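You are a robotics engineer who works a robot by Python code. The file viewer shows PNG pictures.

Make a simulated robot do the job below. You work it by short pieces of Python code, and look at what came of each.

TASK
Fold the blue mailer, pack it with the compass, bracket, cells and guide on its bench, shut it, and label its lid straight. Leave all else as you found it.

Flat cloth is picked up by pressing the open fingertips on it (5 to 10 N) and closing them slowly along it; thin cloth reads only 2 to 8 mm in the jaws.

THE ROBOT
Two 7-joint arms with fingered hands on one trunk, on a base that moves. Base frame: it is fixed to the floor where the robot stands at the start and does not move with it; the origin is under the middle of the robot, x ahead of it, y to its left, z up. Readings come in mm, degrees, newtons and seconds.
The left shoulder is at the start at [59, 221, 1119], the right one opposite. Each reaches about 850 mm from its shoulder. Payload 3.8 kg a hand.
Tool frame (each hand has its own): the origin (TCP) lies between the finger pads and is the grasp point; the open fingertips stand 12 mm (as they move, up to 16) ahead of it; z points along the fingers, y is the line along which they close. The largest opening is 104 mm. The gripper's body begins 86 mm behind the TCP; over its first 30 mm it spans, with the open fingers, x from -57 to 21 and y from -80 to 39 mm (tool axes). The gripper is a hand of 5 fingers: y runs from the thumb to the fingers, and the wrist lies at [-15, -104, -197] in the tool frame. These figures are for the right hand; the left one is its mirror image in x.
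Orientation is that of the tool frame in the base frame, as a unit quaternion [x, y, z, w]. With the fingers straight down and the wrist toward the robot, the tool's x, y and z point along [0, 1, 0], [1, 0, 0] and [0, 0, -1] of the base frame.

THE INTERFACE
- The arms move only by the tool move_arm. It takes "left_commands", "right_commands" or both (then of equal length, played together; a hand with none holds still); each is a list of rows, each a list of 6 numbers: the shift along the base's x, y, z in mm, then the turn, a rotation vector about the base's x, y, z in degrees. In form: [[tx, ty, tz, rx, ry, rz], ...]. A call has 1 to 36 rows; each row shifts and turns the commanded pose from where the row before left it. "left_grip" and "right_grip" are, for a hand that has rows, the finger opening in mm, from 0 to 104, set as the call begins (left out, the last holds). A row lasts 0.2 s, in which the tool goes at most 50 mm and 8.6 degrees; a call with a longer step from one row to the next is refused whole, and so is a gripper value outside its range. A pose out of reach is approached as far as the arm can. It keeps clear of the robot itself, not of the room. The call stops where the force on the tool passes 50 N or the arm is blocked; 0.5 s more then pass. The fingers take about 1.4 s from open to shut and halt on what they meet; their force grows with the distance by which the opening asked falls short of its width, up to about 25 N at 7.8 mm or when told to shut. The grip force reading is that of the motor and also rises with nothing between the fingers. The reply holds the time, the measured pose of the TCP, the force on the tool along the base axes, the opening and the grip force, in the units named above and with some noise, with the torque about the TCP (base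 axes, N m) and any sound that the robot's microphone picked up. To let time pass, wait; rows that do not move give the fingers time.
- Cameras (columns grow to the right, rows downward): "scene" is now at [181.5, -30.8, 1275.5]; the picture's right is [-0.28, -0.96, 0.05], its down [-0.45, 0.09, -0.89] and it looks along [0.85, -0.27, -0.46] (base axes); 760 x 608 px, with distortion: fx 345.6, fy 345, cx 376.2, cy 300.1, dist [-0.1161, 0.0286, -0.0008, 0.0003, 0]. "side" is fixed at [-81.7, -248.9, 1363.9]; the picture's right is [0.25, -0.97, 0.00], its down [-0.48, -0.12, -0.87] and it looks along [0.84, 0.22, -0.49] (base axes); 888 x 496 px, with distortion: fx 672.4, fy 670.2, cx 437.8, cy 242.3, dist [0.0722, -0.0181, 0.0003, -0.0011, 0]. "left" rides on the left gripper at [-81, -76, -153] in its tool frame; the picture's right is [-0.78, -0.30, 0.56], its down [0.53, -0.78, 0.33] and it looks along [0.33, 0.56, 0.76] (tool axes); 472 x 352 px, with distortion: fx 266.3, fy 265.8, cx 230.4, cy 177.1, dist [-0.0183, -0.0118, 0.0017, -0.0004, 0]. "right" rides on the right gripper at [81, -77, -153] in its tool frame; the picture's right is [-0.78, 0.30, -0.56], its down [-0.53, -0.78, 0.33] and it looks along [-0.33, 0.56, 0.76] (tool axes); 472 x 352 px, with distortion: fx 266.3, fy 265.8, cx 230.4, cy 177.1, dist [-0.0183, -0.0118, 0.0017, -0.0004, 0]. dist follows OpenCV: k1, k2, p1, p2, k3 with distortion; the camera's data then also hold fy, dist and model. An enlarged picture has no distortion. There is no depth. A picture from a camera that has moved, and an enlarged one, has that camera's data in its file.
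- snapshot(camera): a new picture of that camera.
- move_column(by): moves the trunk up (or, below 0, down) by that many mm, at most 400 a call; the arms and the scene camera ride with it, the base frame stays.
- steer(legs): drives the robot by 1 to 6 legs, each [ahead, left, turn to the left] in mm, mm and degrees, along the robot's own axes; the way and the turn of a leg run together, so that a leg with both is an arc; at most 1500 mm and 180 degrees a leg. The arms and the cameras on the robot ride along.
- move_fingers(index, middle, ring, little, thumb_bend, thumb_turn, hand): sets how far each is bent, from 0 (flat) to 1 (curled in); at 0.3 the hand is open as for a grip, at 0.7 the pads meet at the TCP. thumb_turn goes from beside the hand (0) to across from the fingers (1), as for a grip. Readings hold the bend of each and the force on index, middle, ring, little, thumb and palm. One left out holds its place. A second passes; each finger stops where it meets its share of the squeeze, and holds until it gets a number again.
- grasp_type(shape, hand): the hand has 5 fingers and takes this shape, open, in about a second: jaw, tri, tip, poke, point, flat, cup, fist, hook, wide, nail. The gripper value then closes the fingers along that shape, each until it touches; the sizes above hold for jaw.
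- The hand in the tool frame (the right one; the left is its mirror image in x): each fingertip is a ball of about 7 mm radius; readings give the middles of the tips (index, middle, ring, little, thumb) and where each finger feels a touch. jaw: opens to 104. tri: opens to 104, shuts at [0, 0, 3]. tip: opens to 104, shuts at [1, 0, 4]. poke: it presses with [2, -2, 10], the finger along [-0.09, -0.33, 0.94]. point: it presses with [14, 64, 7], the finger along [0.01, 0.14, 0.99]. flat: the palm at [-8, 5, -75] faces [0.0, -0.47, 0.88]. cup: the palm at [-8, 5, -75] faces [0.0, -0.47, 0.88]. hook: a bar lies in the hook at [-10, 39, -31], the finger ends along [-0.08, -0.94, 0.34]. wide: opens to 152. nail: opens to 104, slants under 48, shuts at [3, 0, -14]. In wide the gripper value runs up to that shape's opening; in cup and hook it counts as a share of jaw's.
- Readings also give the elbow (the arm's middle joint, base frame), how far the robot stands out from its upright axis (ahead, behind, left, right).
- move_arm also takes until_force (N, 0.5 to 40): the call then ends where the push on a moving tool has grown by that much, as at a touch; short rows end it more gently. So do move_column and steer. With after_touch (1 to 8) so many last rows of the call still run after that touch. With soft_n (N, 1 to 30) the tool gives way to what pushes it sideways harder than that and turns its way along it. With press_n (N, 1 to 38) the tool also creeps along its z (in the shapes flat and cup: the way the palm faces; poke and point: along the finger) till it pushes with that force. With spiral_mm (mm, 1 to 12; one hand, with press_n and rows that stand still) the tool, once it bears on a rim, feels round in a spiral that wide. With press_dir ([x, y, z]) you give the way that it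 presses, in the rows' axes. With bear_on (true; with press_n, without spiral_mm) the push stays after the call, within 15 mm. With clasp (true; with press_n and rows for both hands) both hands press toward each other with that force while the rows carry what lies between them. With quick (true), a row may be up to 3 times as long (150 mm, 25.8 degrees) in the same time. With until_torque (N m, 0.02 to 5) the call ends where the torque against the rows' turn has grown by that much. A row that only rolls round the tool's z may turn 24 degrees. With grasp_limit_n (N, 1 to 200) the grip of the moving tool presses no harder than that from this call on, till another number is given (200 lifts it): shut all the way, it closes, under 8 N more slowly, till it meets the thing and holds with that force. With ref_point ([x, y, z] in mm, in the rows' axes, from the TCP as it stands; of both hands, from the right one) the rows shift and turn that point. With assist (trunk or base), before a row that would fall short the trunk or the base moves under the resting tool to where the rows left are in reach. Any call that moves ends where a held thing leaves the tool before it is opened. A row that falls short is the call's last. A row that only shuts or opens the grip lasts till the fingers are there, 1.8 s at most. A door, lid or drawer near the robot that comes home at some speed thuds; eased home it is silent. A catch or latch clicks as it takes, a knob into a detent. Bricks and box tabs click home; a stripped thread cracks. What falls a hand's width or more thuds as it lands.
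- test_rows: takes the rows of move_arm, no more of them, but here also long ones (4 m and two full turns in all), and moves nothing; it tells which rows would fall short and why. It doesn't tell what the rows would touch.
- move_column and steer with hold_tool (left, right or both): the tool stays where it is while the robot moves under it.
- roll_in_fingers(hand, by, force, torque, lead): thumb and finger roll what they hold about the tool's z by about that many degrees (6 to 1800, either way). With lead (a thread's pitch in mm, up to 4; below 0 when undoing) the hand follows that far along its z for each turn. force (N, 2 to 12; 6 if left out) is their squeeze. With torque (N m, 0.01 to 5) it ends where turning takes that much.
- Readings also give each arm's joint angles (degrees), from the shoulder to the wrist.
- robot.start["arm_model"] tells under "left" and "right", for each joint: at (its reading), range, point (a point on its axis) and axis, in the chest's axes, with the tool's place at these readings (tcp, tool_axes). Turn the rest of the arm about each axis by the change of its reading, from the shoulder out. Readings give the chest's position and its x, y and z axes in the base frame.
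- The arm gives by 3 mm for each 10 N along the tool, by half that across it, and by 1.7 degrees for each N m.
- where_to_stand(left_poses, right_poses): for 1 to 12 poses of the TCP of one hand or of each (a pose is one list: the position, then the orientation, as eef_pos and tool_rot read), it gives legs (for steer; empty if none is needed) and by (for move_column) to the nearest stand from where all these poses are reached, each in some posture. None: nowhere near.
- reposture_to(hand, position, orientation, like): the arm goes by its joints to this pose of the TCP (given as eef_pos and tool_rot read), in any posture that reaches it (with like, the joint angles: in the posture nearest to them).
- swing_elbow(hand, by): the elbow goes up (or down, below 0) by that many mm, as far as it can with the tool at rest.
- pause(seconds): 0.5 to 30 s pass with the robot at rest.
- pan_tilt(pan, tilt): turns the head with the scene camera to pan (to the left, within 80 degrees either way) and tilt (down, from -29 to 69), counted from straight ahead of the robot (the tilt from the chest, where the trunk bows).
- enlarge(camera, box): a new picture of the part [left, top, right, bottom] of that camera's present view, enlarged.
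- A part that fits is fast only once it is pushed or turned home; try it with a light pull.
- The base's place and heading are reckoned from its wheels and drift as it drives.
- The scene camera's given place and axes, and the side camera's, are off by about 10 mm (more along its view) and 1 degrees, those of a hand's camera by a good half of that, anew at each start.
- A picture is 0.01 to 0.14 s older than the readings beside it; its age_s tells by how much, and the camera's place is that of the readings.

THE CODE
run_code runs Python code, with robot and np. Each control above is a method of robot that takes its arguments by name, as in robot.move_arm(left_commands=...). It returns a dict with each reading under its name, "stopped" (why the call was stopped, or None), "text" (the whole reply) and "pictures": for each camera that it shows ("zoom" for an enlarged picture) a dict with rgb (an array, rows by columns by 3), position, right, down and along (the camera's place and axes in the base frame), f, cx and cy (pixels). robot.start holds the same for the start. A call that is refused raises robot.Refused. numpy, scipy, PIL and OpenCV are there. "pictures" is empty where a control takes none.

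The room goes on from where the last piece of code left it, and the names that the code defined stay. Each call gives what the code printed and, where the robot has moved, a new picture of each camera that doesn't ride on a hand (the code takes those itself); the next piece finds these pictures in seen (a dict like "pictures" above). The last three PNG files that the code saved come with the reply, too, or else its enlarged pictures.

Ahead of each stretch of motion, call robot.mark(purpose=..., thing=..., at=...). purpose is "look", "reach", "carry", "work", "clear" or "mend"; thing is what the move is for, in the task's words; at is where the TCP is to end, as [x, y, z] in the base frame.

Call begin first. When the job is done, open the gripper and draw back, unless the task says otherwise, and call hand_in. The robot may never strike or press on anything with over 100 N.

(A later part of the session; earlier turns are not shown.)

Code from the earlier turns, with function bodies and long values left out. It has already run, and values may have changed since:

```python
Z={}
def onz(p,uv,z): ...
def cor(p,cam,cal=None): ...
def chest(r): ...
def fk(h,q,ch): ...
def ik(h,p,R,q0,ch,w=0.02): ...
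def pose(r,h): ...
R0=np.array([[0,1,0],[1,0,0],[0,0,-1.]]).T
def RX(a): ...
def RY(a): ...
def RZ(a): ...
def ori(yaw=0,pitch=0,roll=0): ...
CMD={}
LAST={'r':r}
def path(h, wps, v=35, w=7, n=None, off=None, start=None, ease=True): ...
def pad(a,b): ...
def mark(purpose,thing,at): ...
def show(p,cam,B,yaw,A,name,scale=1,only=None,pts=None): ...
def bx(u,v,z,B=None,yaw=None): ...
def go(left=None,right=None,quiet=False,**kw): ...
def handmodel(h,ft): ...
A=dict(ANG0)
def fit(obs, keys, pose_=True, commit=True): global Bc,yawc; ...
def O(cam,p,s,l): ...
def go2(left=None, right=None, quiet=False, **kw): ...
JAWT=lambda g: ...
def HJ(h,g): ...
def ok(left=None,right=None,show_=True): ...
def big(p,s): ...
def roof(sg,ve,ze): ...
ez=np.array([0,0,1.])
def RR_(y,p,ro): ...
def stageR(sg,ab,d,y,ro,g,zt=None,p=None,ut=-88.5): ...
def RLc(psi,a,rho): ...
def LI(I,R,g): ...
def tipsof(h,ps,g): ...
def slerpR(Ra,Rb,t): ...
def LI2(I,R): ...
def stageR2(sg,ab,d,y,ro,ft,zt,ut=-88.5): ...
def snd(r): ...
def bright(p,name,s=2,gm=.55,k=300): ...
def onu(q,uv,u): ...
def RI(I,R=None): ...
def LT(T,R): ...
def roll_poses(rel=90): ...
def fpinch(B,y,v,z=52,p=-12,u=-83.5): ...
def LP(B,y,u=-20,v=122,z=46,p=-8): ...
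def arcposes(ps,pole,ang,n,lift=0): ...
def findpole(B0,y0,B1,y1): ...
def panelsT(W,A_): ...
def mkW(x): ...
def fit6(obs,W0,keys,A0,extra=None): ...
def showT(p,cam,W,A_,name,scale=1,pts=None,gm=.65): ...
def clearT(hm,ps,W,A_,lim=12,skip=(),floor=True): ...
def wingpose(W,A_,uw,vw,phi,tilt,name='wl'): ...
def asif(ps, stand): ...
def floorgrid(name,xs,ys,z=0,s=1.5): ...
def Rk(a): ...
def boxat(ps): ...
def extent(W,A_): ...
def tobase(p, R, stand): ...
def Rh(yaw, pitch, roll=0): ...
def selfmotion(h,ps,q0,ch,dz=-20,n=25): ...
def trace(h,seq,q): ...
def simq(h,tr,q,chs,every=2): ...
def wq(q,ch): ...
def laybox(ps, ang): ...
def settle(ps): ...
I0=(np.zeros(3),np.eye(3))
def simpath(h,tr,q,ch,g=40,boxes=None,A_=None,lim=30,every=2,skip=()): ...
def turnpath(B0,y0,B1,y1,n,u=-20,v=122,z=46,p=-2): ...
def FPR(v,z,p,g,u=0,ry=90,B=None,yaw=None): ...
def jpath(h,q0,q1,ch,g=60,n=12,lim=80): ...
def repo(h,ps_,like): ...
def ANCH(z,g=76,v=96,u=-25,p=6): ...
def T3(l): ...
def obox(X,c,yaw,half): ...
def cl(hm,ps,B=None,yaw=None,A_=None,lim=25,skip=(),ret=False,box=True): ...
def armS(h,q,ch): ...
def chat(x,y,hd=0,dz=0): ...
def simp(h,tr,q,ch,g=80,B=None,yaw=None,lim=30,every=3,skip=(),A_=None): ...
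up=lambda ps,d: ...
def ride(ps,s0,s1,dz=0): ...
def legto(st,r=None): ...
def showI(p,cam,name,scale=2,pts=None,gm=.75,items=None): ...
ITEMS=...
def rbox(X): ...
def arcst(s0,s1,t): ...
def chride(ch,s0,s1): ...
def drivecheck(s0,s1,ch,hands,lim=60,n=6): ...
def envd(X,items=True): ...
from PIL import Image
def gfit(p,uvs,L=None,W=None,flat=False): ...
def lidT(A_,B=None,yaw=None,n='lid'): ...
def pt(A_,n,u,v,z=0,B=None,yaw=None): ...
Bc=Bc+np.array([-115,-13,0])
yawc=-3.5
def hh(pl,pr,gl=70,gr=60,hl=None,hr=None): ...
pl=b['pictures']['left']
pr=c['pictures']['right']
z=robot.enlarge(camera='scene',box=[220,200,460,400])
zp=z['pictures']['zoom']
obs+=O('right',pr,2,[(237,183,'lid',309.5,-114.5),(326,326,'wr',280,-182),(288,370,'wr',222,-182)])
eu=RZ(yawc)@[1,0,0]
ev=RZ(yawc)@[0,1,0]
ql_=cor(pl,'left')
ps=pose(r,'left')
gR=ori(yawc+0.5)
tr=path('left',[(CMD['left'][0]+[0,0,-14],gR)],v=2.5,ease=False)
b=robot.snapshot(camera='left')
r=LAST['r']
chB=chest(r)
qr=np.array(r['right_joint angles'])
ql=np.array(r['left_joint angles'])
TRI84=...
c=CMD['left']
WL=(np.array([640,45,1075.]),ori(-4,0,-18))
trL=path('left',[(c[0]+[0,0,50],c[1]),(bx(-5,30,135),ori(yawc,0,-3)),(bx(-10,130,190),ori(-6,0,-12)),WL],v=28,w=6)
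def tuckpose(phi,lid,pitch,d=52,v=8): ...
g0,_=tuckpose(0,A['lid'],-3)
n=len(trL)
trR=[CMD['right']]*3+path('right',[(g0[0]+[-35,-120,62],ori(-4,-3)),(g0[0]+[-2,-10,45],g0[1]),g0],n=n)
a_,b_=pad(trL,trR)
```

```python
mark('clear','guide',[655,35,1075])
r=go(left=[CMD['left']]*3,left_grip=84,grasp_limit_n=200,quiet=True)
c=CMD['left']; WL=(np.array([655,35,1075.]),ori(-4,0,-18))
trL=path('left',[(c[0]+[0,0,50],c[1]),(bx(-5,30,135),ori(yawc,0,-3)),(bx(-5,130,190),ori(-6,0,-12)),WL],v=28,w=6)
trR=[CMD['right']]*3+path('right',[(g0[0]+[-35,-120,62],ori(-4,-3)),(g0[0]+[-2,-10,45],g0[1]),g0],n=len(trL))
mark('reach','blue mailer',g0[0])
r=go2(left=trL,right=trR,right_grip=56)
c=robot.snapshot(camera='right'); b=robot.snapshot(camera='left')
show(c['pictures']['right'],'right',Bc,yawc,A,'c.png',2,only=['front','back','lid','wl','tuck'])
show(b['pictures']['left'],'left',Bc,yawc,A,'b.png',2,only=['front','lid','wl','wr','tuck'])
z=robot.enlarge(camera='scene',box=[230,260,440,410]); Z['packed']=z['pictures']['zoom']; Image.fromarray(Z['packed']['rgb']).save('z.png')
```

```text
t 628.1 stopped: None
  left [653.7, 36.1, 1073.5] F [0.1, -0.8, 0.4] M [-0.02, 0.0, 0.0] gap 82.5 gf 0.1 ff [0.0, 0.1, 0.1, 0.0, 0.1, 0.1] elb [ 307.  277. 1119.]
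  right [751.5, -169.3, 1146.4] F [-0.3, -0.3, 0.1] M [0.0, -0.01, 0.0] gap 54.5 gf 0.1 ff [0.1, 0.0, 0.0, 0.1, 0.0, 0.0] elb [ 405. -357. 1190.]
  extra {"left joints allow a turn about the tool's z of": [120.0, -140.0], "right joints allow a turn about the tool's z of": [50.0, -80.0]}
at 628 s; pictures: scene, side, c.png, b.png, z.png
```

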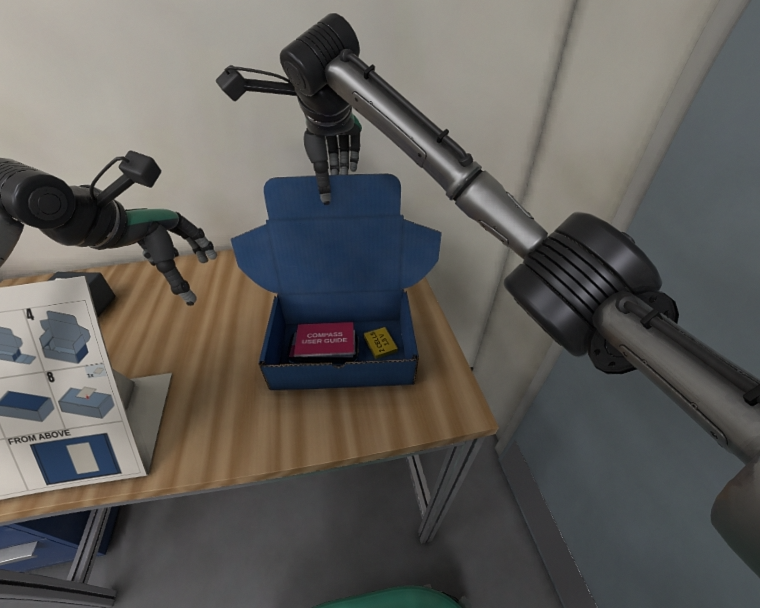

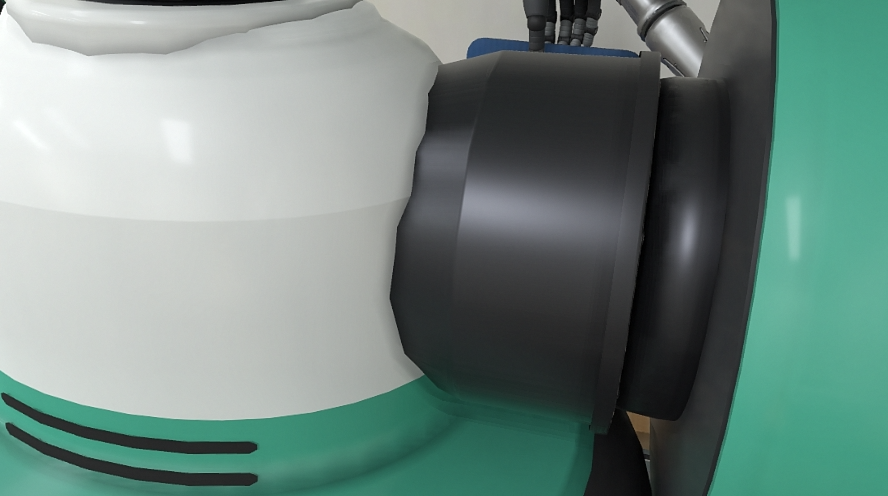

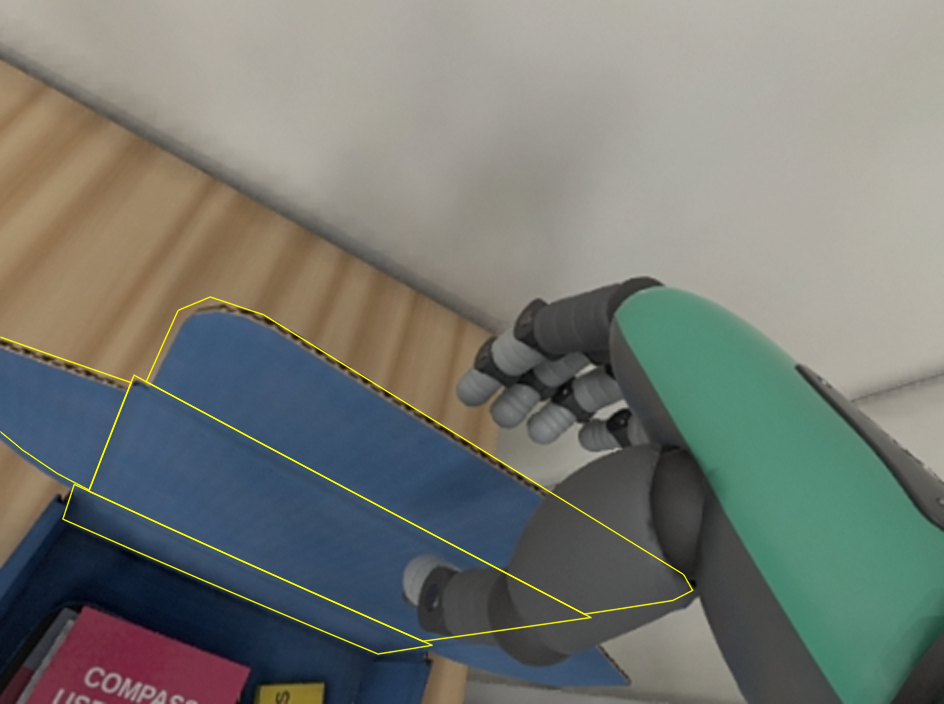

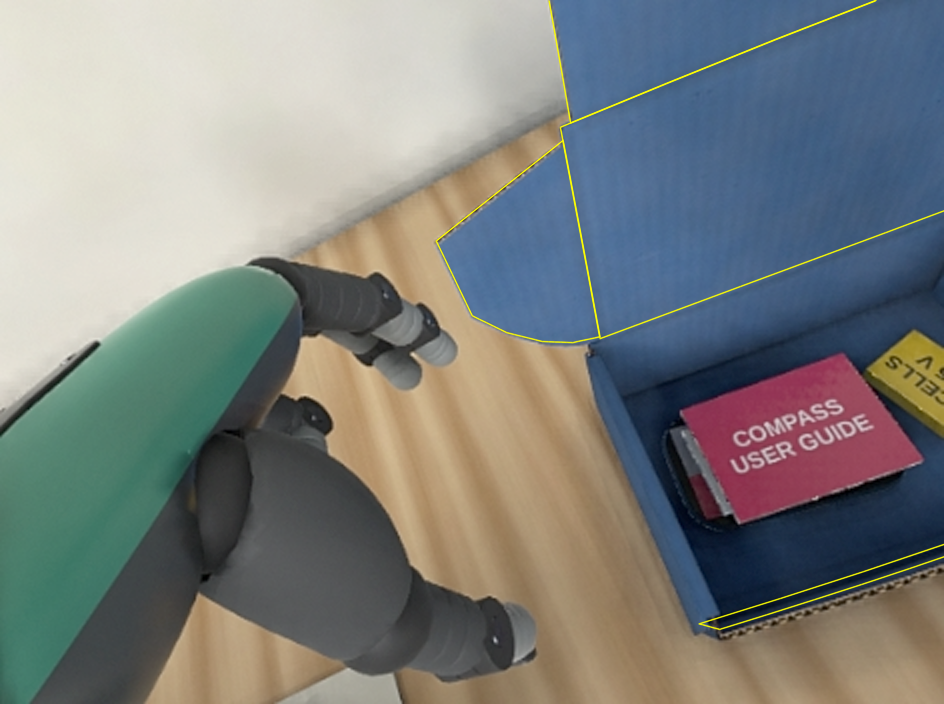

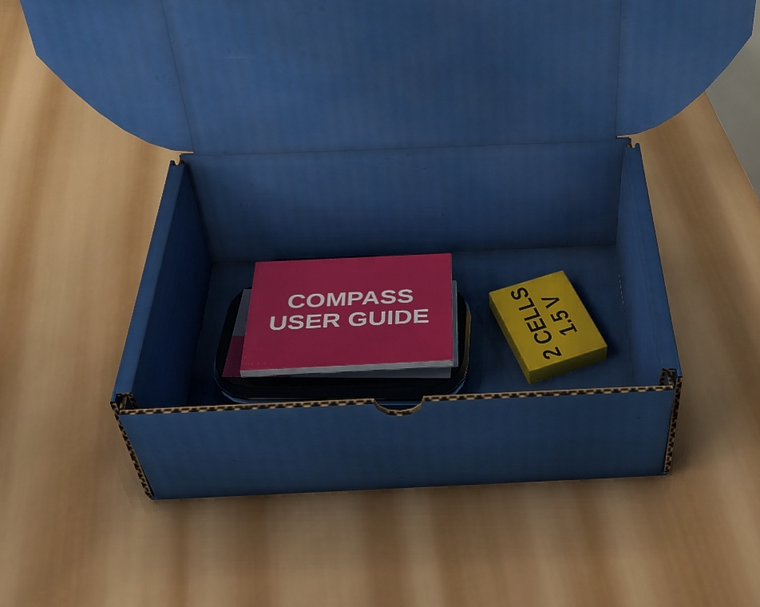

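```python
lid0=A['lid']
def tk(phi):
    beta=22*phi/122
    pit=np.interp(phi,[0,20,75,95,122],[-3,-18,-63,-71,-73])
    return tuckpose(phi,lid0-beta,pit)
phis=np.r_[2,np.arange(7,78,7)]
tr1=[tk(p_)[0] for p_ in phis]
tr2=[tk(p_)[0] for p_ in np.r_[np.arange(83,122,6),122]]
q=np.array(r['right_joint angles']); chB=chest(r); hm=HJ('right',3)
for p_ in list(phis[::2])+[89,101,113,122]:
    ps,a=tk(p_); q,ep,er=ik('right',*ps,q,chB)
    print(p_,np.round(ps[0]),np.round(q),round(ep),np.round(fk('right',q,chB)[2][3]),cl(hm,ps,A_=a,lim=45),'|',cl(armS('right',q,chB),I0,A_=a,lim=50),hh(pose(r,'left'),ps,hl=TRI84,gr=3))
ok(right=tr1+tr2)
```

```text
2 [ 751. -169. 1146.] [ 77.   7. -46.  68.  23. -91.  44.] 0 [ 405. -358. 1189.] lid:thumbD43 tuck:indexD0 |  (82, np.str_('cam'), np.str_('cam'))
14 [ 747. -168. 1145.] [ 72.  11. -49.  79.  17. -88.  49.] 0 [ 398. -378. 1166.] lid:thumbD43 tuck:indexD0 |  (55, np.str_('cam'), np.str_('cam'))
28 [ 744. -168. 1142.] [ 67.  15. -53.  89.   8. -84.  55.] 0 [ 386. -399. 1143.] lid:thumbD43 tuck:indexD0 |  (30, np.str_('cam'), np.str_('cam'))
42 [ 740. -167. 1136.] [ 63.  19. -57.  95.  -5. -79.  62.] 0 [ 373. -416. 1123.] lid:thumbD43 tuck:indexD0 |  (27, np.str_('cam'), np.str_('cam'))
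56 [ 738. -167. 1128.] [ 59.  21. -62.  98. -19. -74.  71.] 0 [ 360. -428. 1106.] lid:thumbD43 tuck:indexD0 |  (50, np.str_('cam'), np.str_('cam'))
70 [ 737. -167. 1118.] [ 56.  23. -67.  97. -36. -71.  82.] 0 [ 350. -434. 1093.] lid:thumbD43 tuck:indexD0 |  (76, np.str_('thumb'), np.str_('cam'))
89 [ 738. -167. 1102.] [ 55.  23. -72.  92. -51. -71.  94.] 0 [ 344. -432. 1085.] lid:middleD43 tuck:indexD0 |  (68, np.str_('thumbD'), np.str_('cam'))
101 [ 741. -167. 1091.] [ 54.  22. -74.  88. -55. -71.  98.] 0 [ 343. -428. 1081.] lid:thumbD41 tuck:middleD-0 |  (67, np.str_('thumbD'), np.str_('cam'))
113 [ 745. -168. 1080.] [ 54.  21. -75.  85. -58. -71. 101.] 0 [ 343. -424. 1079.] lid:thumbD38 tuck:middleD-1 |  (68, np.str_('thumbD'), np.str_('cam'))
122 [ 749. -168. 1072.] [ 54.  20. -76.  83. -59. -71. 104.] 0 [ 343. -420. 1077.] lid:thumbD34 tuck:middleD-1 | front:wrist45 (70, np.str_('thumbD'), np.str_('cam'))
20 rows: every row is in reach
at 628 s; pictures: scene, side
```

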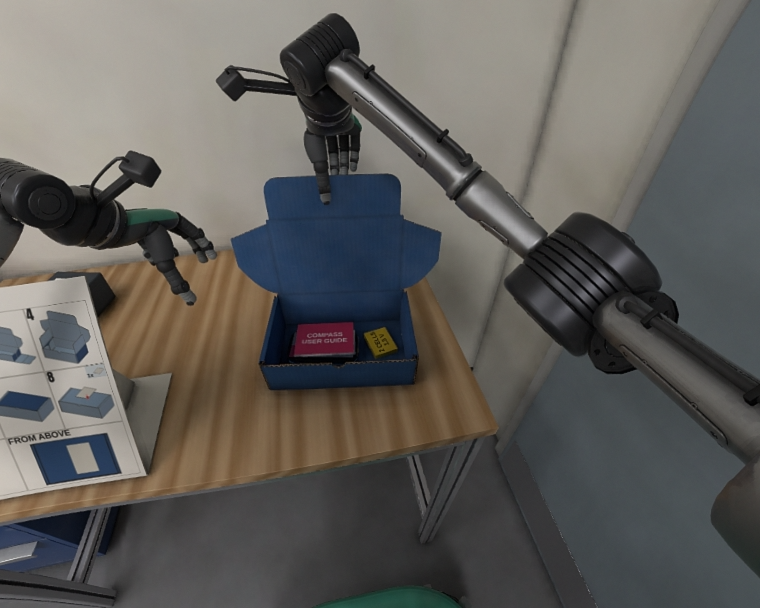

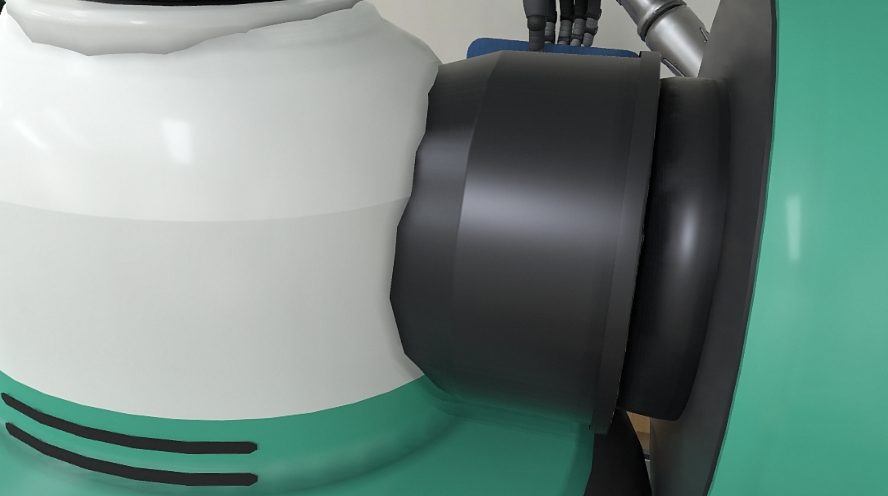

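```python
mark('work','blue mailer',tr2[-1][0])
r=go(right=[CMD['right']]*6,right_grip=0,grasp_limit_n=15)
r=go(right=tr1)
a77=tk(77)[1]
b=robot.snapshot(camera='left')
show(b['pictures']['left'],'left',Bc,yawc,a77,'b.png',2,only=['front','lid','wl','wr','tuck'])
```

```text
t 631.3 stopped: None
  left [653.7, 36.0, 1073.5] F [0.0, -0.5, 0.6] M [0.02, 0.03, 0.01] gap 82.5 gf 0.0 ff [0.0, 0.0, 0.1, 0.0, 0.0, 0.1] elb [ 303.  282. 1116.]
  right [751.4, -169.2, 1146.4] F [-0.2, -0.2, 0.0] M [0.01, 0.03, 0.18] gap 0.1 gf 15.2 ff [6.7, 2.0, 2.2, 2.8, 13.8, 0.1] elb [ 405. -357. 1190.]
  extra {'left_mean force': [0.1, 0.17, 0.02], 'right_mean force': [-0.08, 0.0, 0.06], 'right_touch': [[6.0, -2.7, 3.7], [-9.8, -2.8, 2.0], [-27.5, -3.3, 0.3], [-43.3, -0.6, -12.3], [0.4, -6.2, 2.9]], "right joints allow a turn about the tool's z of": [50.0, -80.0]}
t 634.2 stopped: None
  left [652.9, 34.7, 1075.2] F [0.2, 0.1, 0.6] M [0.0, 0.0, 0.01] gap 82.5 gf 0.0 ff [0.0, 0.0, 0.1, 0.0, 0.0, 0.0] elb [ 307.  278. 1113.]
  right [735.1, -166.9, 1114.2] F [-1.5, 0.3, 5.2] M [-0.18, 0.08, 0.06] gap 0.1 gf 15.0 ff [8.2, 3.1, 2.6, 3.2, 13.0, 0.0] elb [ 348. -436. 1086.]
  extra {'right_touch': [[6.4, -1.6, 3.5], [-10.6, -1.5, 3.4], [-27.6, -1.6, -0.2], [-42.9, -1.3, -11.9], [-0.3, -5.1, 2.7]], "right joints allow a turn about the tool's z of": [130.0, -110.0]}
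at 634 s; pictures: scene, side, b.png
```

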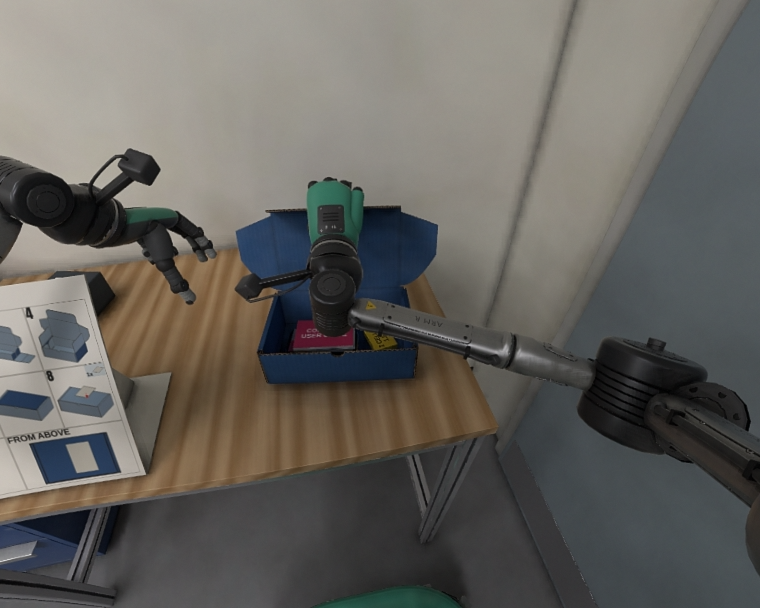

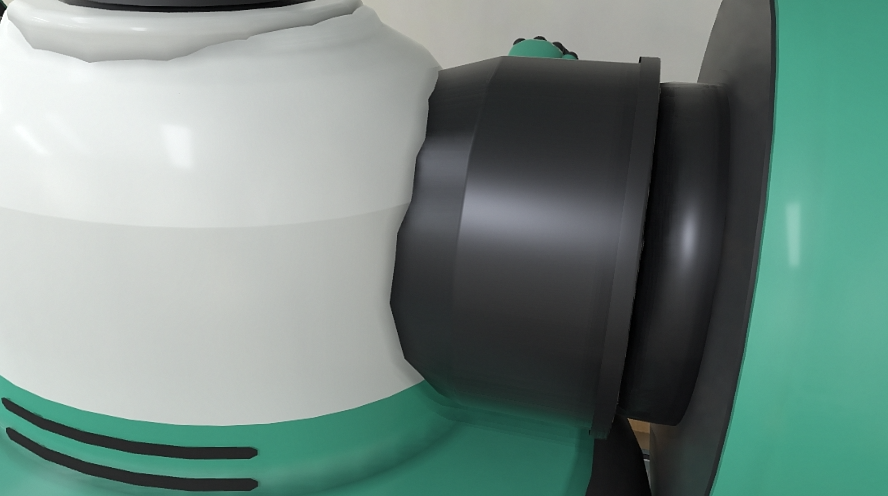

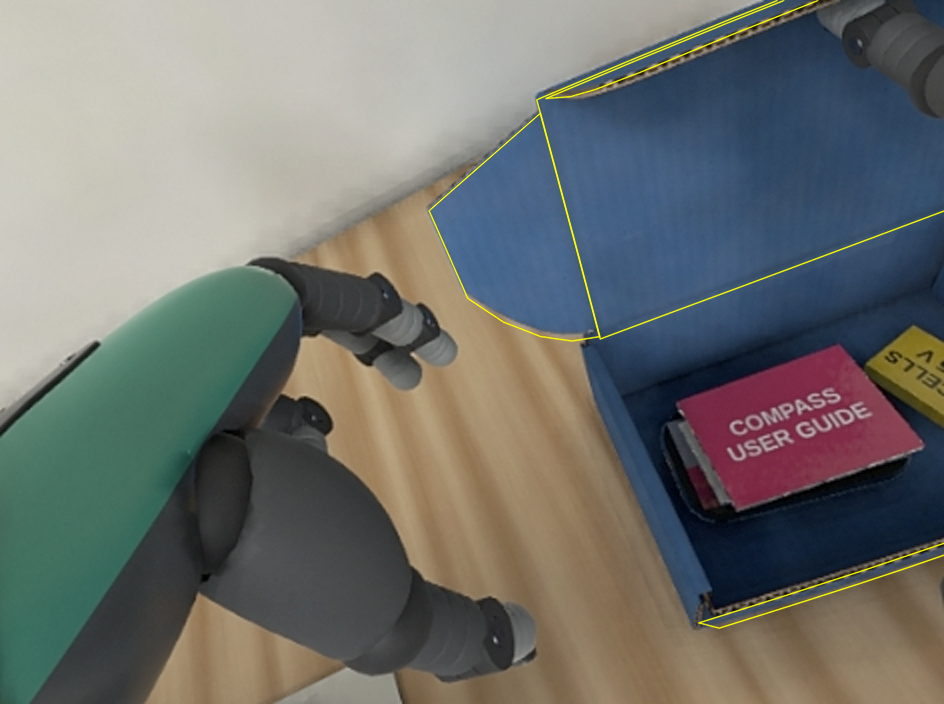

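```python
def tk2(phi):
    beta=np.interp(phi,[77,90,106],[13.9,8.5,6]); pit=np.interp(phi,[77,92,106],[-63.8,-72,-78])
    return tuckpose(phi,lid0-beta,pit)
tr2=[tk2(p_)[0] for p_ in (80,85,90,95,100,104,106)]
q=np.array(r['right_joint angles'])
for p_ in (85,95,106):
    ps,a=tk2(p_); q,ep,er=ik('right',*ps,q,chB)
    print(p_,np.round(ps[0]),np.round(q),round(ep),cl(hm,ps,A_=a,lim=45),'|',cl(armS('right',q,chB),I0,A_=a,lim=60),hh(pose(r,'left'),ps,hl=TRI84,gr=3))
if ok(right=tr2):
    r=go(right=tr2+[tr2[-1]]*2)
b=robot.snapshot(camera='left')
show(b['pictures']['left'],'left',Bc,yawc,tk2(106)[1],'b.png',2,only=['front','lid','wl','wr','tuck'])
```

```text
85 [ 724. -165. 1106.] [ 54.  23. -72.  95. -50. -72.  92.] 0 lid:middleD43 tuck:middleD-0 |  (71, np.str_('thumbD'), np.str_('cam'))
95 [ 714. -164. 1096.] [ 52.  23. -75.  94. -58. -74.  97.] 0 lid:middleD41 tuck:middleD-0 |  (74, np.str_('thumbD'), np.str_('cam'))
106 [ 709. -163. 1085.] [ 52.  23. -78.  90. -65. -76. 102.] 0 lid:middleD40 tuck:middleD-1 | front:wrist57 (80, np.str_('thumbD'), np.str_('cam'))
7 rows: every row is in reach
t 636.3 stopped: None
  left [652.8, 35.1, 1075.1] F [0.7, 0.1, -0.1] M [-0.01, 0.02, -0.01] gap 82.5 gf 0.0 ff [0.0, 0.0, 0.1, 0.1, 0.0, 0.1] elb [ 308.  279. 1116.]
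  right [707.1, -162.2, 1088.0] F [-1.2, 1.6, 6.7] M [-0.07, -0.14, 0.0] gap 0.1 gf 15.1 ff [11.6, 5.3, 3.0, 0.1, 13.0, 0.0] elb [ 332. -433. 1066.]
  extra {'left_mean force': [0.0, 0.39, -0.19], 'right_mean force': [-0.9, 0.77, 6.93], 'right_touch': [[5.3, -1.3, 5.2], [-11.1, -1.1, 4.6], [-28.5, -2.5, 1.2], None, [0.4, -6.3, 0.0]], "right joints allow a turn about the tool's z of": [110.0, -310.0]}
at 636 s; pictures: scene, side, b.png
```

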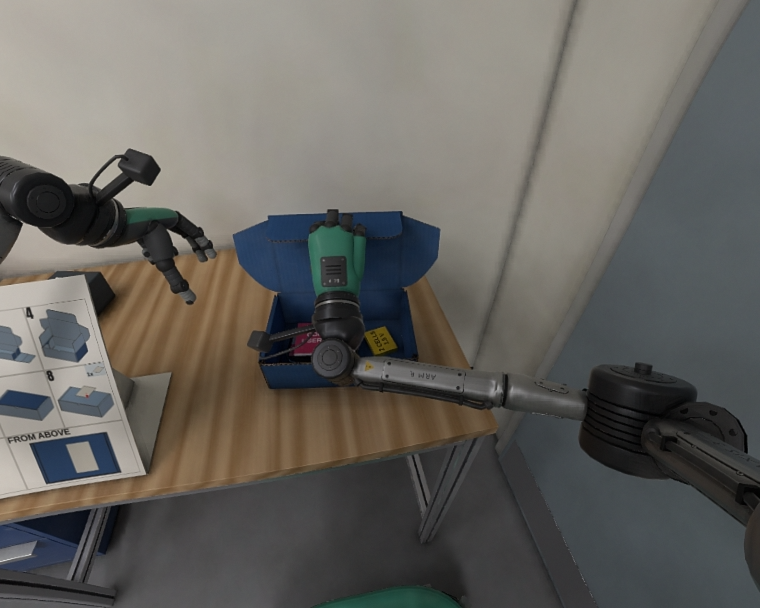

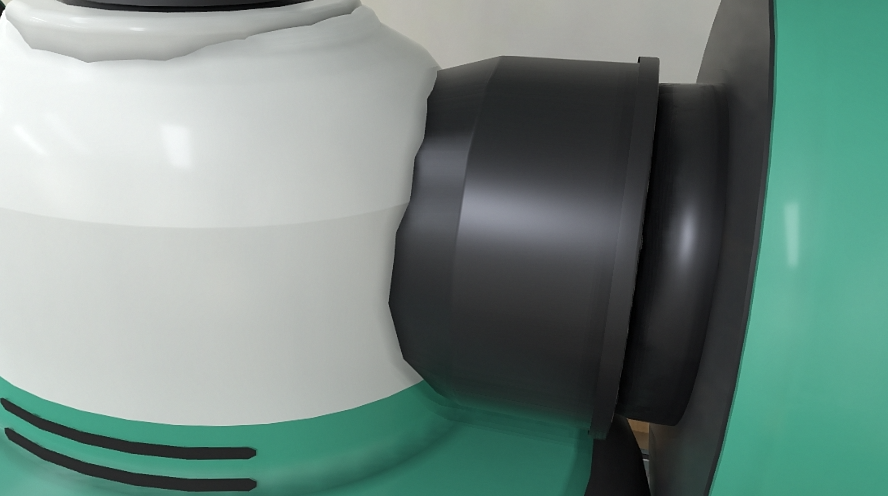

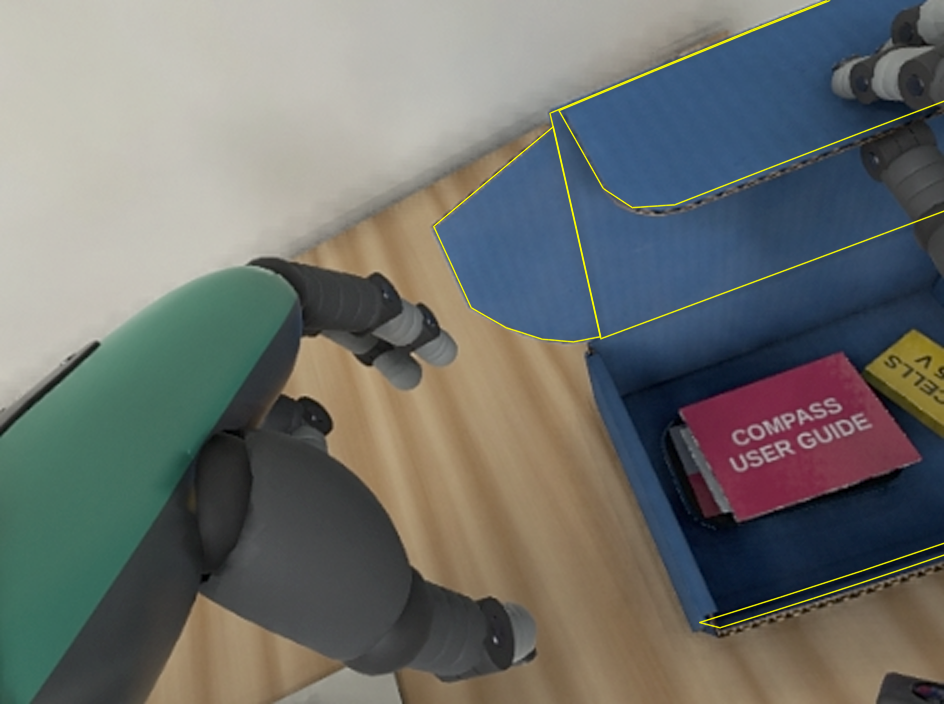

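```python
A['tuck']=53; A['lid']=lid0-1
def TRI(g,th=None): return handmodel('left',[[-8.6,g/2+7,4],[9,g/2+7,4],[25,-7,-56],[37.2,-8,-61],[0.3,-(g/2+7) if th is None else th,2.5]])
def JAWR(g,th): 
    T=[list(t) for t in JAWT(g)]; T[4][1]=th; return handmodel('right',T)
def wR(h,psi,gam,lean=0,yaw=None):
    s=1 if h=='left' else -1
    return RZ(yawc if yaw is None else yaw)@RY(lean)@RZ(s*psi)@RX(-s*gam)@R0
def wingpinch(h,phi,psi,gam=35,s_=118,d=34,lid=None):
    s=1 if h=='left' else -1
    a=dict(A,wl=phi,wr=phi,lid=A['lid'] if lid is None else lid); R=wR(h,psi,gam,90-a['back']-a['lid'])
    P=pt(a,'w'+h[0],156+s_,s*(114.5+d),-1.5); return (P-3*R[:,2],R),a
r=LAST['r']; chB=chest(r); qr=np.array(r['right_joint angles']); ql=np.array(r['left_joint angles'])
gL,_=wingpinch('left',1.5,10); gRr,_=wingpinch('right',5.6,14)
c=CMD['right']
trR=path('right',[(c[0]+[-8,0,14],ori(yawc,-76)),(c[0]+[-42,2,30],ori(yawc,-70)),((668,-270,1140),ori(-12,-42,12)),(gRr[0]-62*gRr[1][:,2]-6*eu,gRr[1]),(gRr[0]-20*gRr[1][:,2],gRr[1]),gRr],v=26,w=7)
n=len(trR)
trL=[CMD['left']]*8+path('left',[((700,38,1108),slerpR(CMD['left'][1],gL[1],.6)),(gL[0]-58*gL[1][:,2],gL[1]),(gL[0]-20*gL[1][:,2],gL[1]),gL],n=n-8)
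print(n); qr1=simp('right',trR,qr,chB,g=60,lim=25,every=2); ql1=simp('left',trL[8:],ql,chB,g=TRI(60),lim=35,every=2)
print([hh(x,y,hl=TRI(60),gr=60)[0] for x,y in zip(trL,trR)])
ok(left=trL,right=trR)
for phi,psi in [(15,24),(30,36),(45,46),(60,54),(75,58)]:
    pl_,a=wingpinch('left',phi,psi); pr_,a=wingpinch('right',phi,psi)
    ql1,e1,_=ik('left',*pl_,ql1,chB); qr1,e2,_=ik('right',*pr_,qr1,chB)
    print(phi,np.round(ql1),round(e1),np.round(qr1),round(e2),cl(TRI(3),pl_,A_=a,lim=25),'|',cl(HJ('right',3),pr_,A_=a,lim=25),'|',cl(armS('left',ql1,chB),I0,A_=a,lim=60),hh(pl_,pr_,hl=TRI(3),gr=3))
```

```text
19
   0 [ 704. -163. 1095.] [ 51.  23. -75.  93. -63. -75.  99.] 0 elb [ 330. -435. 1068.] tuck:indexM-10 | 
   2 [ 667. -161. 1116.] [ 50.  26. -73. 107. -53. -79.  87.] 0 elb [ 323. -451. 1068.] tuck:middleD6 | 
   4 [ 667. -202. 1131.] [ 51.  35. -65. 117. -32. -76.  80.] 0 elb [ 313. -493. 1088.] tuck:middleD10 | 
   6 [ 668. -251. 1139.] [ 52.  46. -57. 123. -12. -71.  78.] 0 elb [ 294. -537. 1115.] tuck:middleD16 | 
   8 [ 670. -287. 1139.] [ 54.  52. -50. 122.  10. -69.  76.] 0 elb [ 282. -560. 1137.] tuck:indexD22 | 
   10 [ 676. -311. 1136.] [ 55.  54. -45. 117.  29. -69.  73.] 0 elb [ 279. -568. 1149.]  | 
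   12 [ 684. -333. 1131.] [ 57.  53. -41. 109.  44. -69.  69.] 0 elb [ 282. -569. 1155.]  | 
   14 [ 697. -352. 1121.] [ 58.  51. -38.  98.  57. -71.  65.] 0 elb [ 291. -561. 1155.]  | 
   16 [ 717. -342. 1085.] [ 57.  47. -40.  91.  57. -68.  63.] 0 elb [ 303. -545. 1143.] wr:middleD25 | 
   18 [ 722. -324. 1059.] [ 56.  44. -42.  90.  54. -65.  65.] 0 elb [ 307. -536. 1133.]  | 
   0 [ 661.   36. 1082.] [ 52.  41. -33. 100.  56. -79.  39.] 0 elb [ 312.  276. 1116.]  | 
   2 [ 689.   38. 1106.] [ 57.  37. -31.  91.  59. -79.  39.] 0 elb [ 330.  261. 1126.]  | 
   4 [ 729.   32. 1108.] [ 61.  31. -31.  78.  60. -77.  36.] 0 elb [ 353.  236. 1135.]  | 
   6 [ 765.   13. 1107.] [ 66.  25. -33.  66.  59. -74.  34.] 0 elb [ 374.  205. 1150.]  | 
   8 [ 767.  -12. 1080.] [ 64.  23. -34.  65.  57. -70.  36.] 0 elb [ 374.  193. 1138.] wl:middleD26 | 
   10 [ 765.  -27. 1058.] [ 62.  22. -35.  66.  56. -68.  37.] 0 elb [ 372.  188. 1128.] wl:ringM6 | board:fore46
[88, 94, 108, 120, 118, 126, 140, 156, 178, 206, 237, 265, 287, 306, 321, 316, 291, 270, 259]
19 rows: every row is in reach
15 [ 58.  23. -36.  78.  42. -71.  58.] 0 [ 55.  44. -43.  95.  44. -71.  80.] 0 lid:indexD21 wl:middleD-1 | lid:indexD23 wr:ringD-3 |  (220, np.str_('cam'), np.str_('cam'))
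30 [ 56.  23. -38.  85.  30. -77.  75.] 0 [ 55.  42. -44. 100.  33. -80.  95.] 0 lid:indexD20 wl:middleD-1 | lid:indexD22 wr:ringD-2 |  (177, np.str_('cam'), np.str_('cam'))
45 [ 56.  21. -40.  88.  21. -83.  86.] 0 [ 56.  38. -47. 101.  26. -89. 105.] 0 lid:indexD19 wl:thumbD-0 | lid:indexD21 wr:middleD-0 |  (139, np.str_('cam'), np.str_('cam'))
60 [ 56.  18. -42.  89.  14. -89.  94.] 0 [ 58.  34. -49. 100.  21. -97. 112.] 0 lid:indexD18 tuck:thumb24 wl:indexD-1 | lid:indexD20 tuck:thumb24 wr:indexD-1 |  (104, np.str_('cam'), np.str_('cam'))
75 [ 57.  16. -43.  89.  11. -93.  99.] 0 [  59.   31.  -50.   99.   18. -101.  115.] 0 lid:indexD16 tuck:thumb21 wl:indexD-3 | lid:indexD19 tuck:thumb21 wr:indexD-2 |  (78, np.str_('cam'), np.str_('cam'))
at 636 s; pictures: scene, side
```

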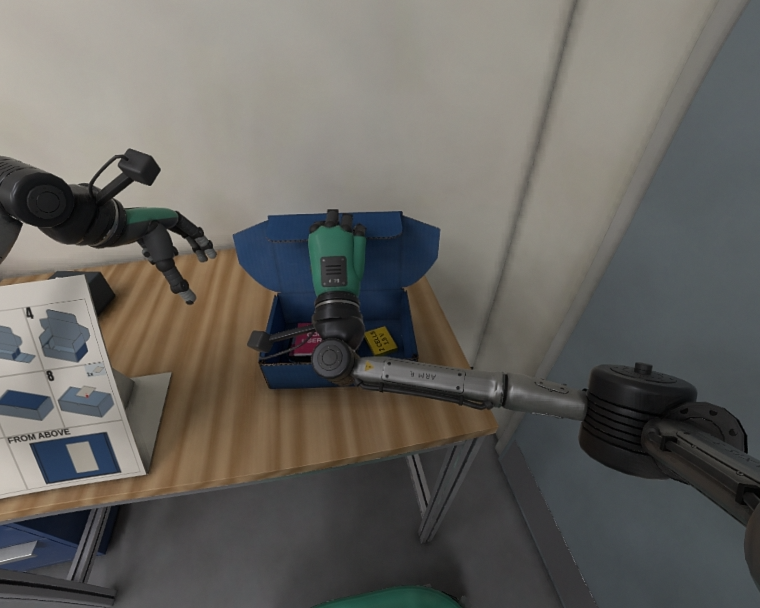

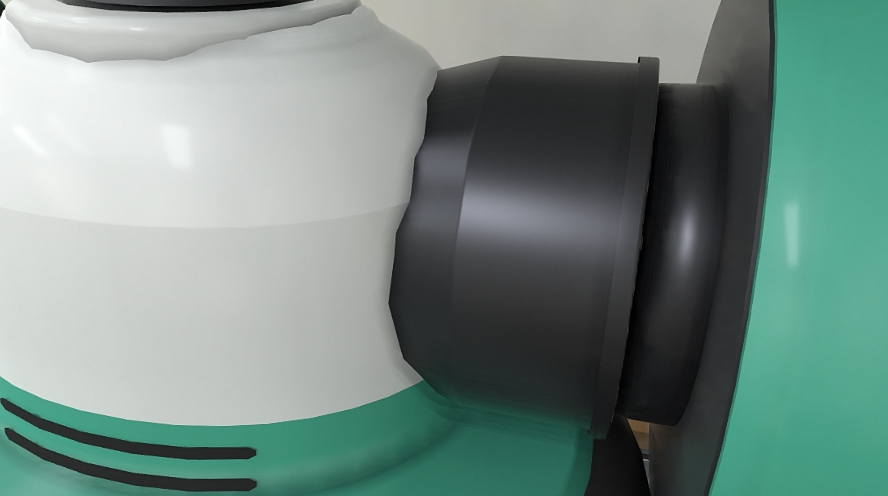

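```python
gL,_=wingpinch('left',1.5,10,s_=120,d=35); gRr,_=wingpinch('right',5.6,14,s_=120,d=35)
c=CMD['right']
mark('clear','blue mailer',[660,-160,1118])
r=go2(right=path('right',[(c[0]+[-3,0,10],ori(yawc,-77))],n=3),right_grip=62,grasp_limit_n=200,quiet=True)
c=CMD['right']
trR=path('right',[(c[0]+[-44,2,18],ori(yawc,-70)),((660,-270,1138),ori(-12,-42,12)),(gRr[0]-58*gRr[1][:,2],gRr[1])],v=26,w=7)
n=len(trR)
trL=[CMD['left']]*6+path('left',[((700,38,1108),slerpR(CMD['left'][1],gL[1],.6)),(gL[0]-58*gL[1][:,2],gL[1])],n=n-6)
mark('reach','blue mailer',gRr[0])
if ok(left=trL,right=trR): r=go2(left=trL,right=trR,left_grip=60)
c=robot.snapshot(camera='right'); b=robot.snapshot(camera='left')
show(c['pictures']['right'],'right',Bc,yawc,A,'c.png',2,only=['front','lid','wl','wr','tuck'])
show(b['pictures']['left'],'left',Bc,yawc,A,'b.png',2,only=['front','lid','wl','wr','tuck'])
```

```text
16 rows: every row is in reach
t 641.4 stopped: None
  left [768.5, 6.9, 1108.9] F [0.1, 0.1, 0.8] M [0.01, 0.01, -0.01] gap 58.2 gf 0.1 ff [0.0, 0.0, 0.0, 0.1, 0.1, 0.0] elb [ 380.  199. 1152.]
  right [714.9, -357.5, 1108.3] F [0.6, -0.8, 0.1] M [0.02, 0.0, 0.03] gap 64.2 gf 0.0 ff [0.0, 0.0, 0.0, 0.0, 0.0, 0.1] elb [ 300. -555. 1154.]
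  extra {"left joints allow a turn about the tool's z of": [60.0, -60.0], "right joints allow a turn about the tool's z of": [100.0, -110.0]}
at 641 s; pictures: scene, side, c.png, b.png
```

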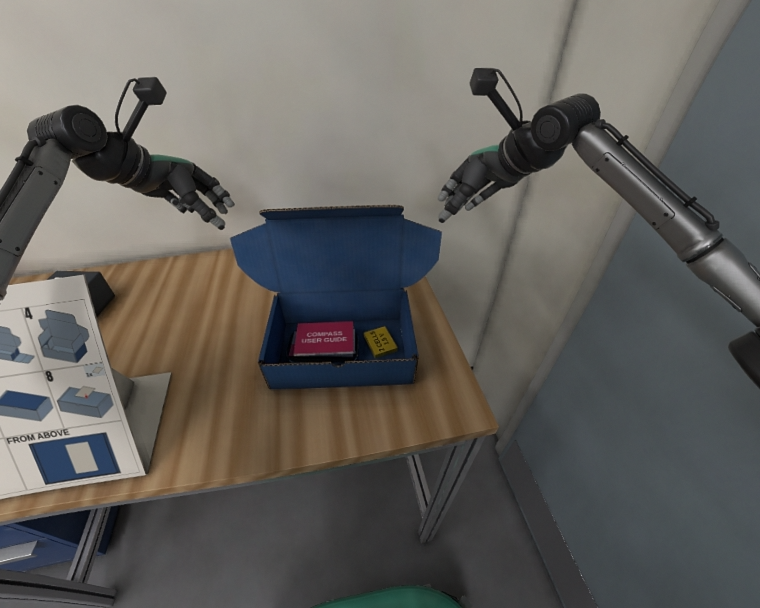

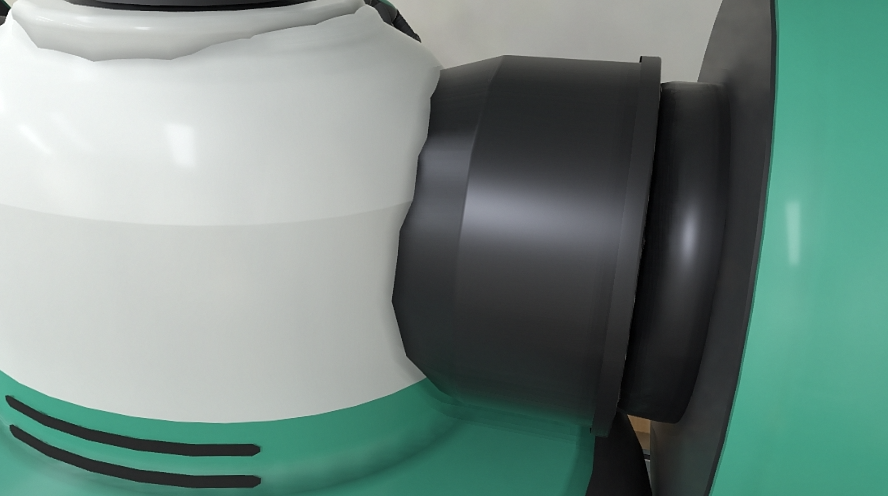

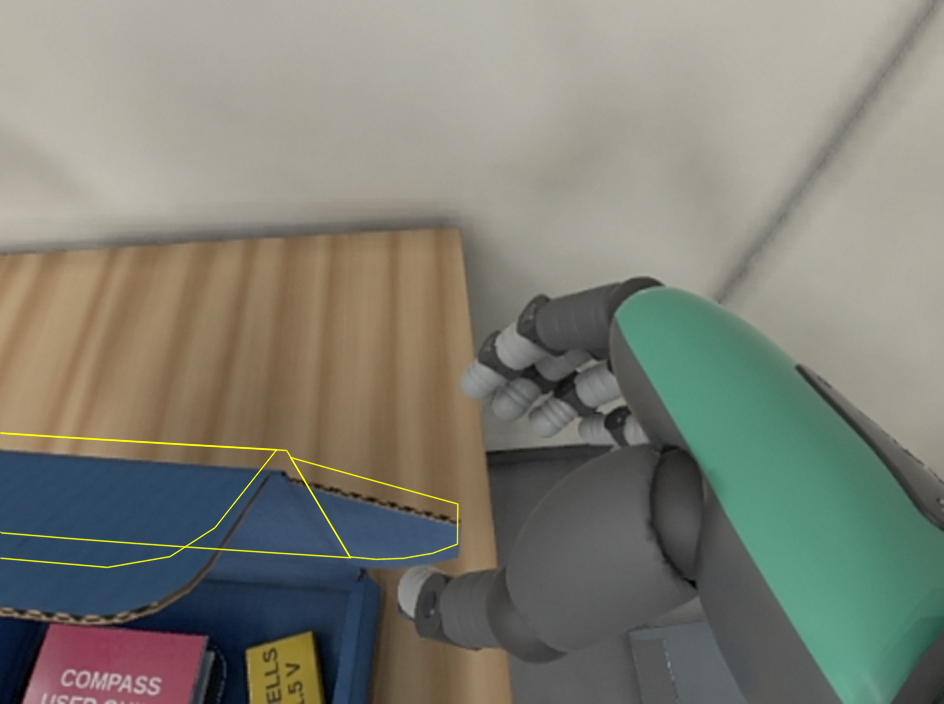

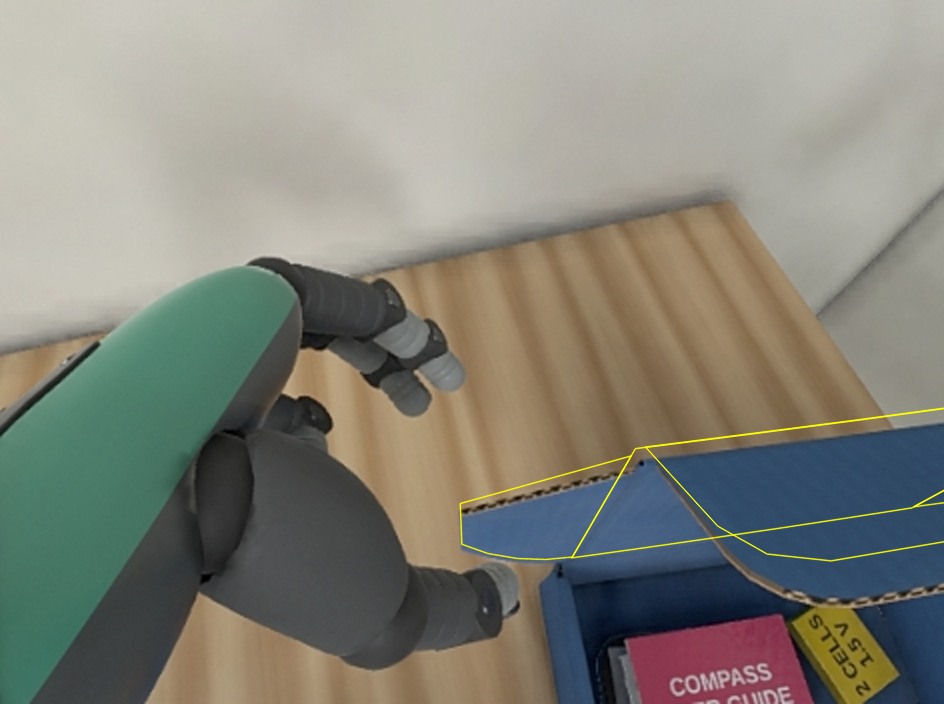

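```python
pl=b['pictures']['left']; pr=c['pictures']['right']
obs=O('scene',seen['scene'],1,[(268,388,'base',-80,125.5),(415,382,'base',-80,-125.5),(231,238,'wl',280,182),(441,232,'wr',280,-182),(261,364,'front',-156,122.5),(416,358,'front',-156,-122.5)])
obs+=O('left',pl,2,[(641,464,'lid',309.5,114.5),(463,513,'wl',280,182),(463,549,'wl',222,182),(835,606,'tuck',380,90),(572,562,'lid',156,114.5)])
obs+=O('right',pr,2,[(283,475,'lid',309.5,-114.5),(457,523,'wr',280,-182),(457,557,'wr',222,-182),(115,622,'tuck',380,-90),(355,569,'lid',156,-114.5)])
fit(obs,['front','back','lid','wl','wr','tuck'])
eu=RZ(yawc)@[1,0,0]; ev=RZ(yawc)@[0,1,0]
show(pr,'right',Bc,yawc,A,'c.png',2,only=['front','lid','wl','wr','tuck','sr'])
show(pl,'left',Bc,yawc,A,'b.png',2,only=['front','lid','wl','wr','tuck','sl'])
r=LAST['r']; chB=chest(r); qr=np.array(r['right_joint angles']); ql=np.array(r['left_joint angles'])
gL,_=wingpinch('left',A['wl'],A['wl']+8,s_=120,d=35); gRr,_=wingpinch('right',A['wr'],A['wr']+8,s_=120,d=35)
print(gL[0],gRr[0])
for phi,psi in [(2,10),(30,36),(45,46),(60,54),(75,58)]:
    pl_,a=wingpinch('left',phi,psi,s_=120,d=35); pr_,a=wingpinch('right',phi,psi,s_=120,d=35)
    print(phi,cl(TRI(3),pl_,A_=a,lim=25),'|',cl(HJ('right',3),pr_,A_=a,lim=25),hh(pl_,pr_,hl=TRI(3),gr=3),'open:',cl(TRI(3,-59),pl_,A_=a,lim=25))
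```

```text
fit [ 647.7 -163.1  863.3] -8.3 {'front': np.float64(84.3), 'back': np.float64(87.8), 'lid': np.float64(-2.7), 'wl': np.float64(0.3), 'wr': np.float64(5.0), 'tuck': np.float64(59.3)} res [ 2.8 -0.2 -2.4  1.  -0.5 -0.2  1.8  1.1 -0.4 -0.4 -0.4  0.4  0.8 -0.2  0.2 -0.4  0.6  0.2  0.5  1.2  1.3  0.8  0.2 -1.7  0.8 -0.5  0.6  0.  -2.
 -0.  -3.2 -1.4]
[ 760.3  -26.7 1060.8] [ 713.7 -325.3 1061.1]
2 lid:indexD22 wl:middleD-1 | lid:indexD24 wr:ringD-2 (267, np.str_('cam'), np.str_('cam')) open: lid:indexD22 wl:middleD-1
30 lid:indexD21 wl:middleD-1 | lid:indexD23 wr:ringD-2 (179, np.str_('cam'), np.str_('cam')) open: lid:indexD21 wl:middleD-1
45 lid:indexD20 tuck:thumb24 wl:thumbD-0 | lid:indexD22 tuck:thumb24 wr:middleD-0 (140, np.str_('cam'), np.str_('cam')) open: lid:indexD20 tuck:thumb24 wl:middleD-0
60 lid:indexD19 tuck:thumb19 wl:indexD-1 | lid:indexD21 tuck:thumb18 wr:indexD-1 (105, np.str_('cam'), np.str_('cam')) open: lid:indexD19 tuck:thumb20 wl:indexD-1
75 lid:indexD17 tuck:thumb15 wl:indexD-3 | lid:indexD20 tuck:thumb15 wr:indexD-2 (79, np.str_('cam'), np.str_('cam')) open: lid:indexD17 tuck:thumb18 wl:indexD-3
at 641 s; pictures: c.png, b.png
```

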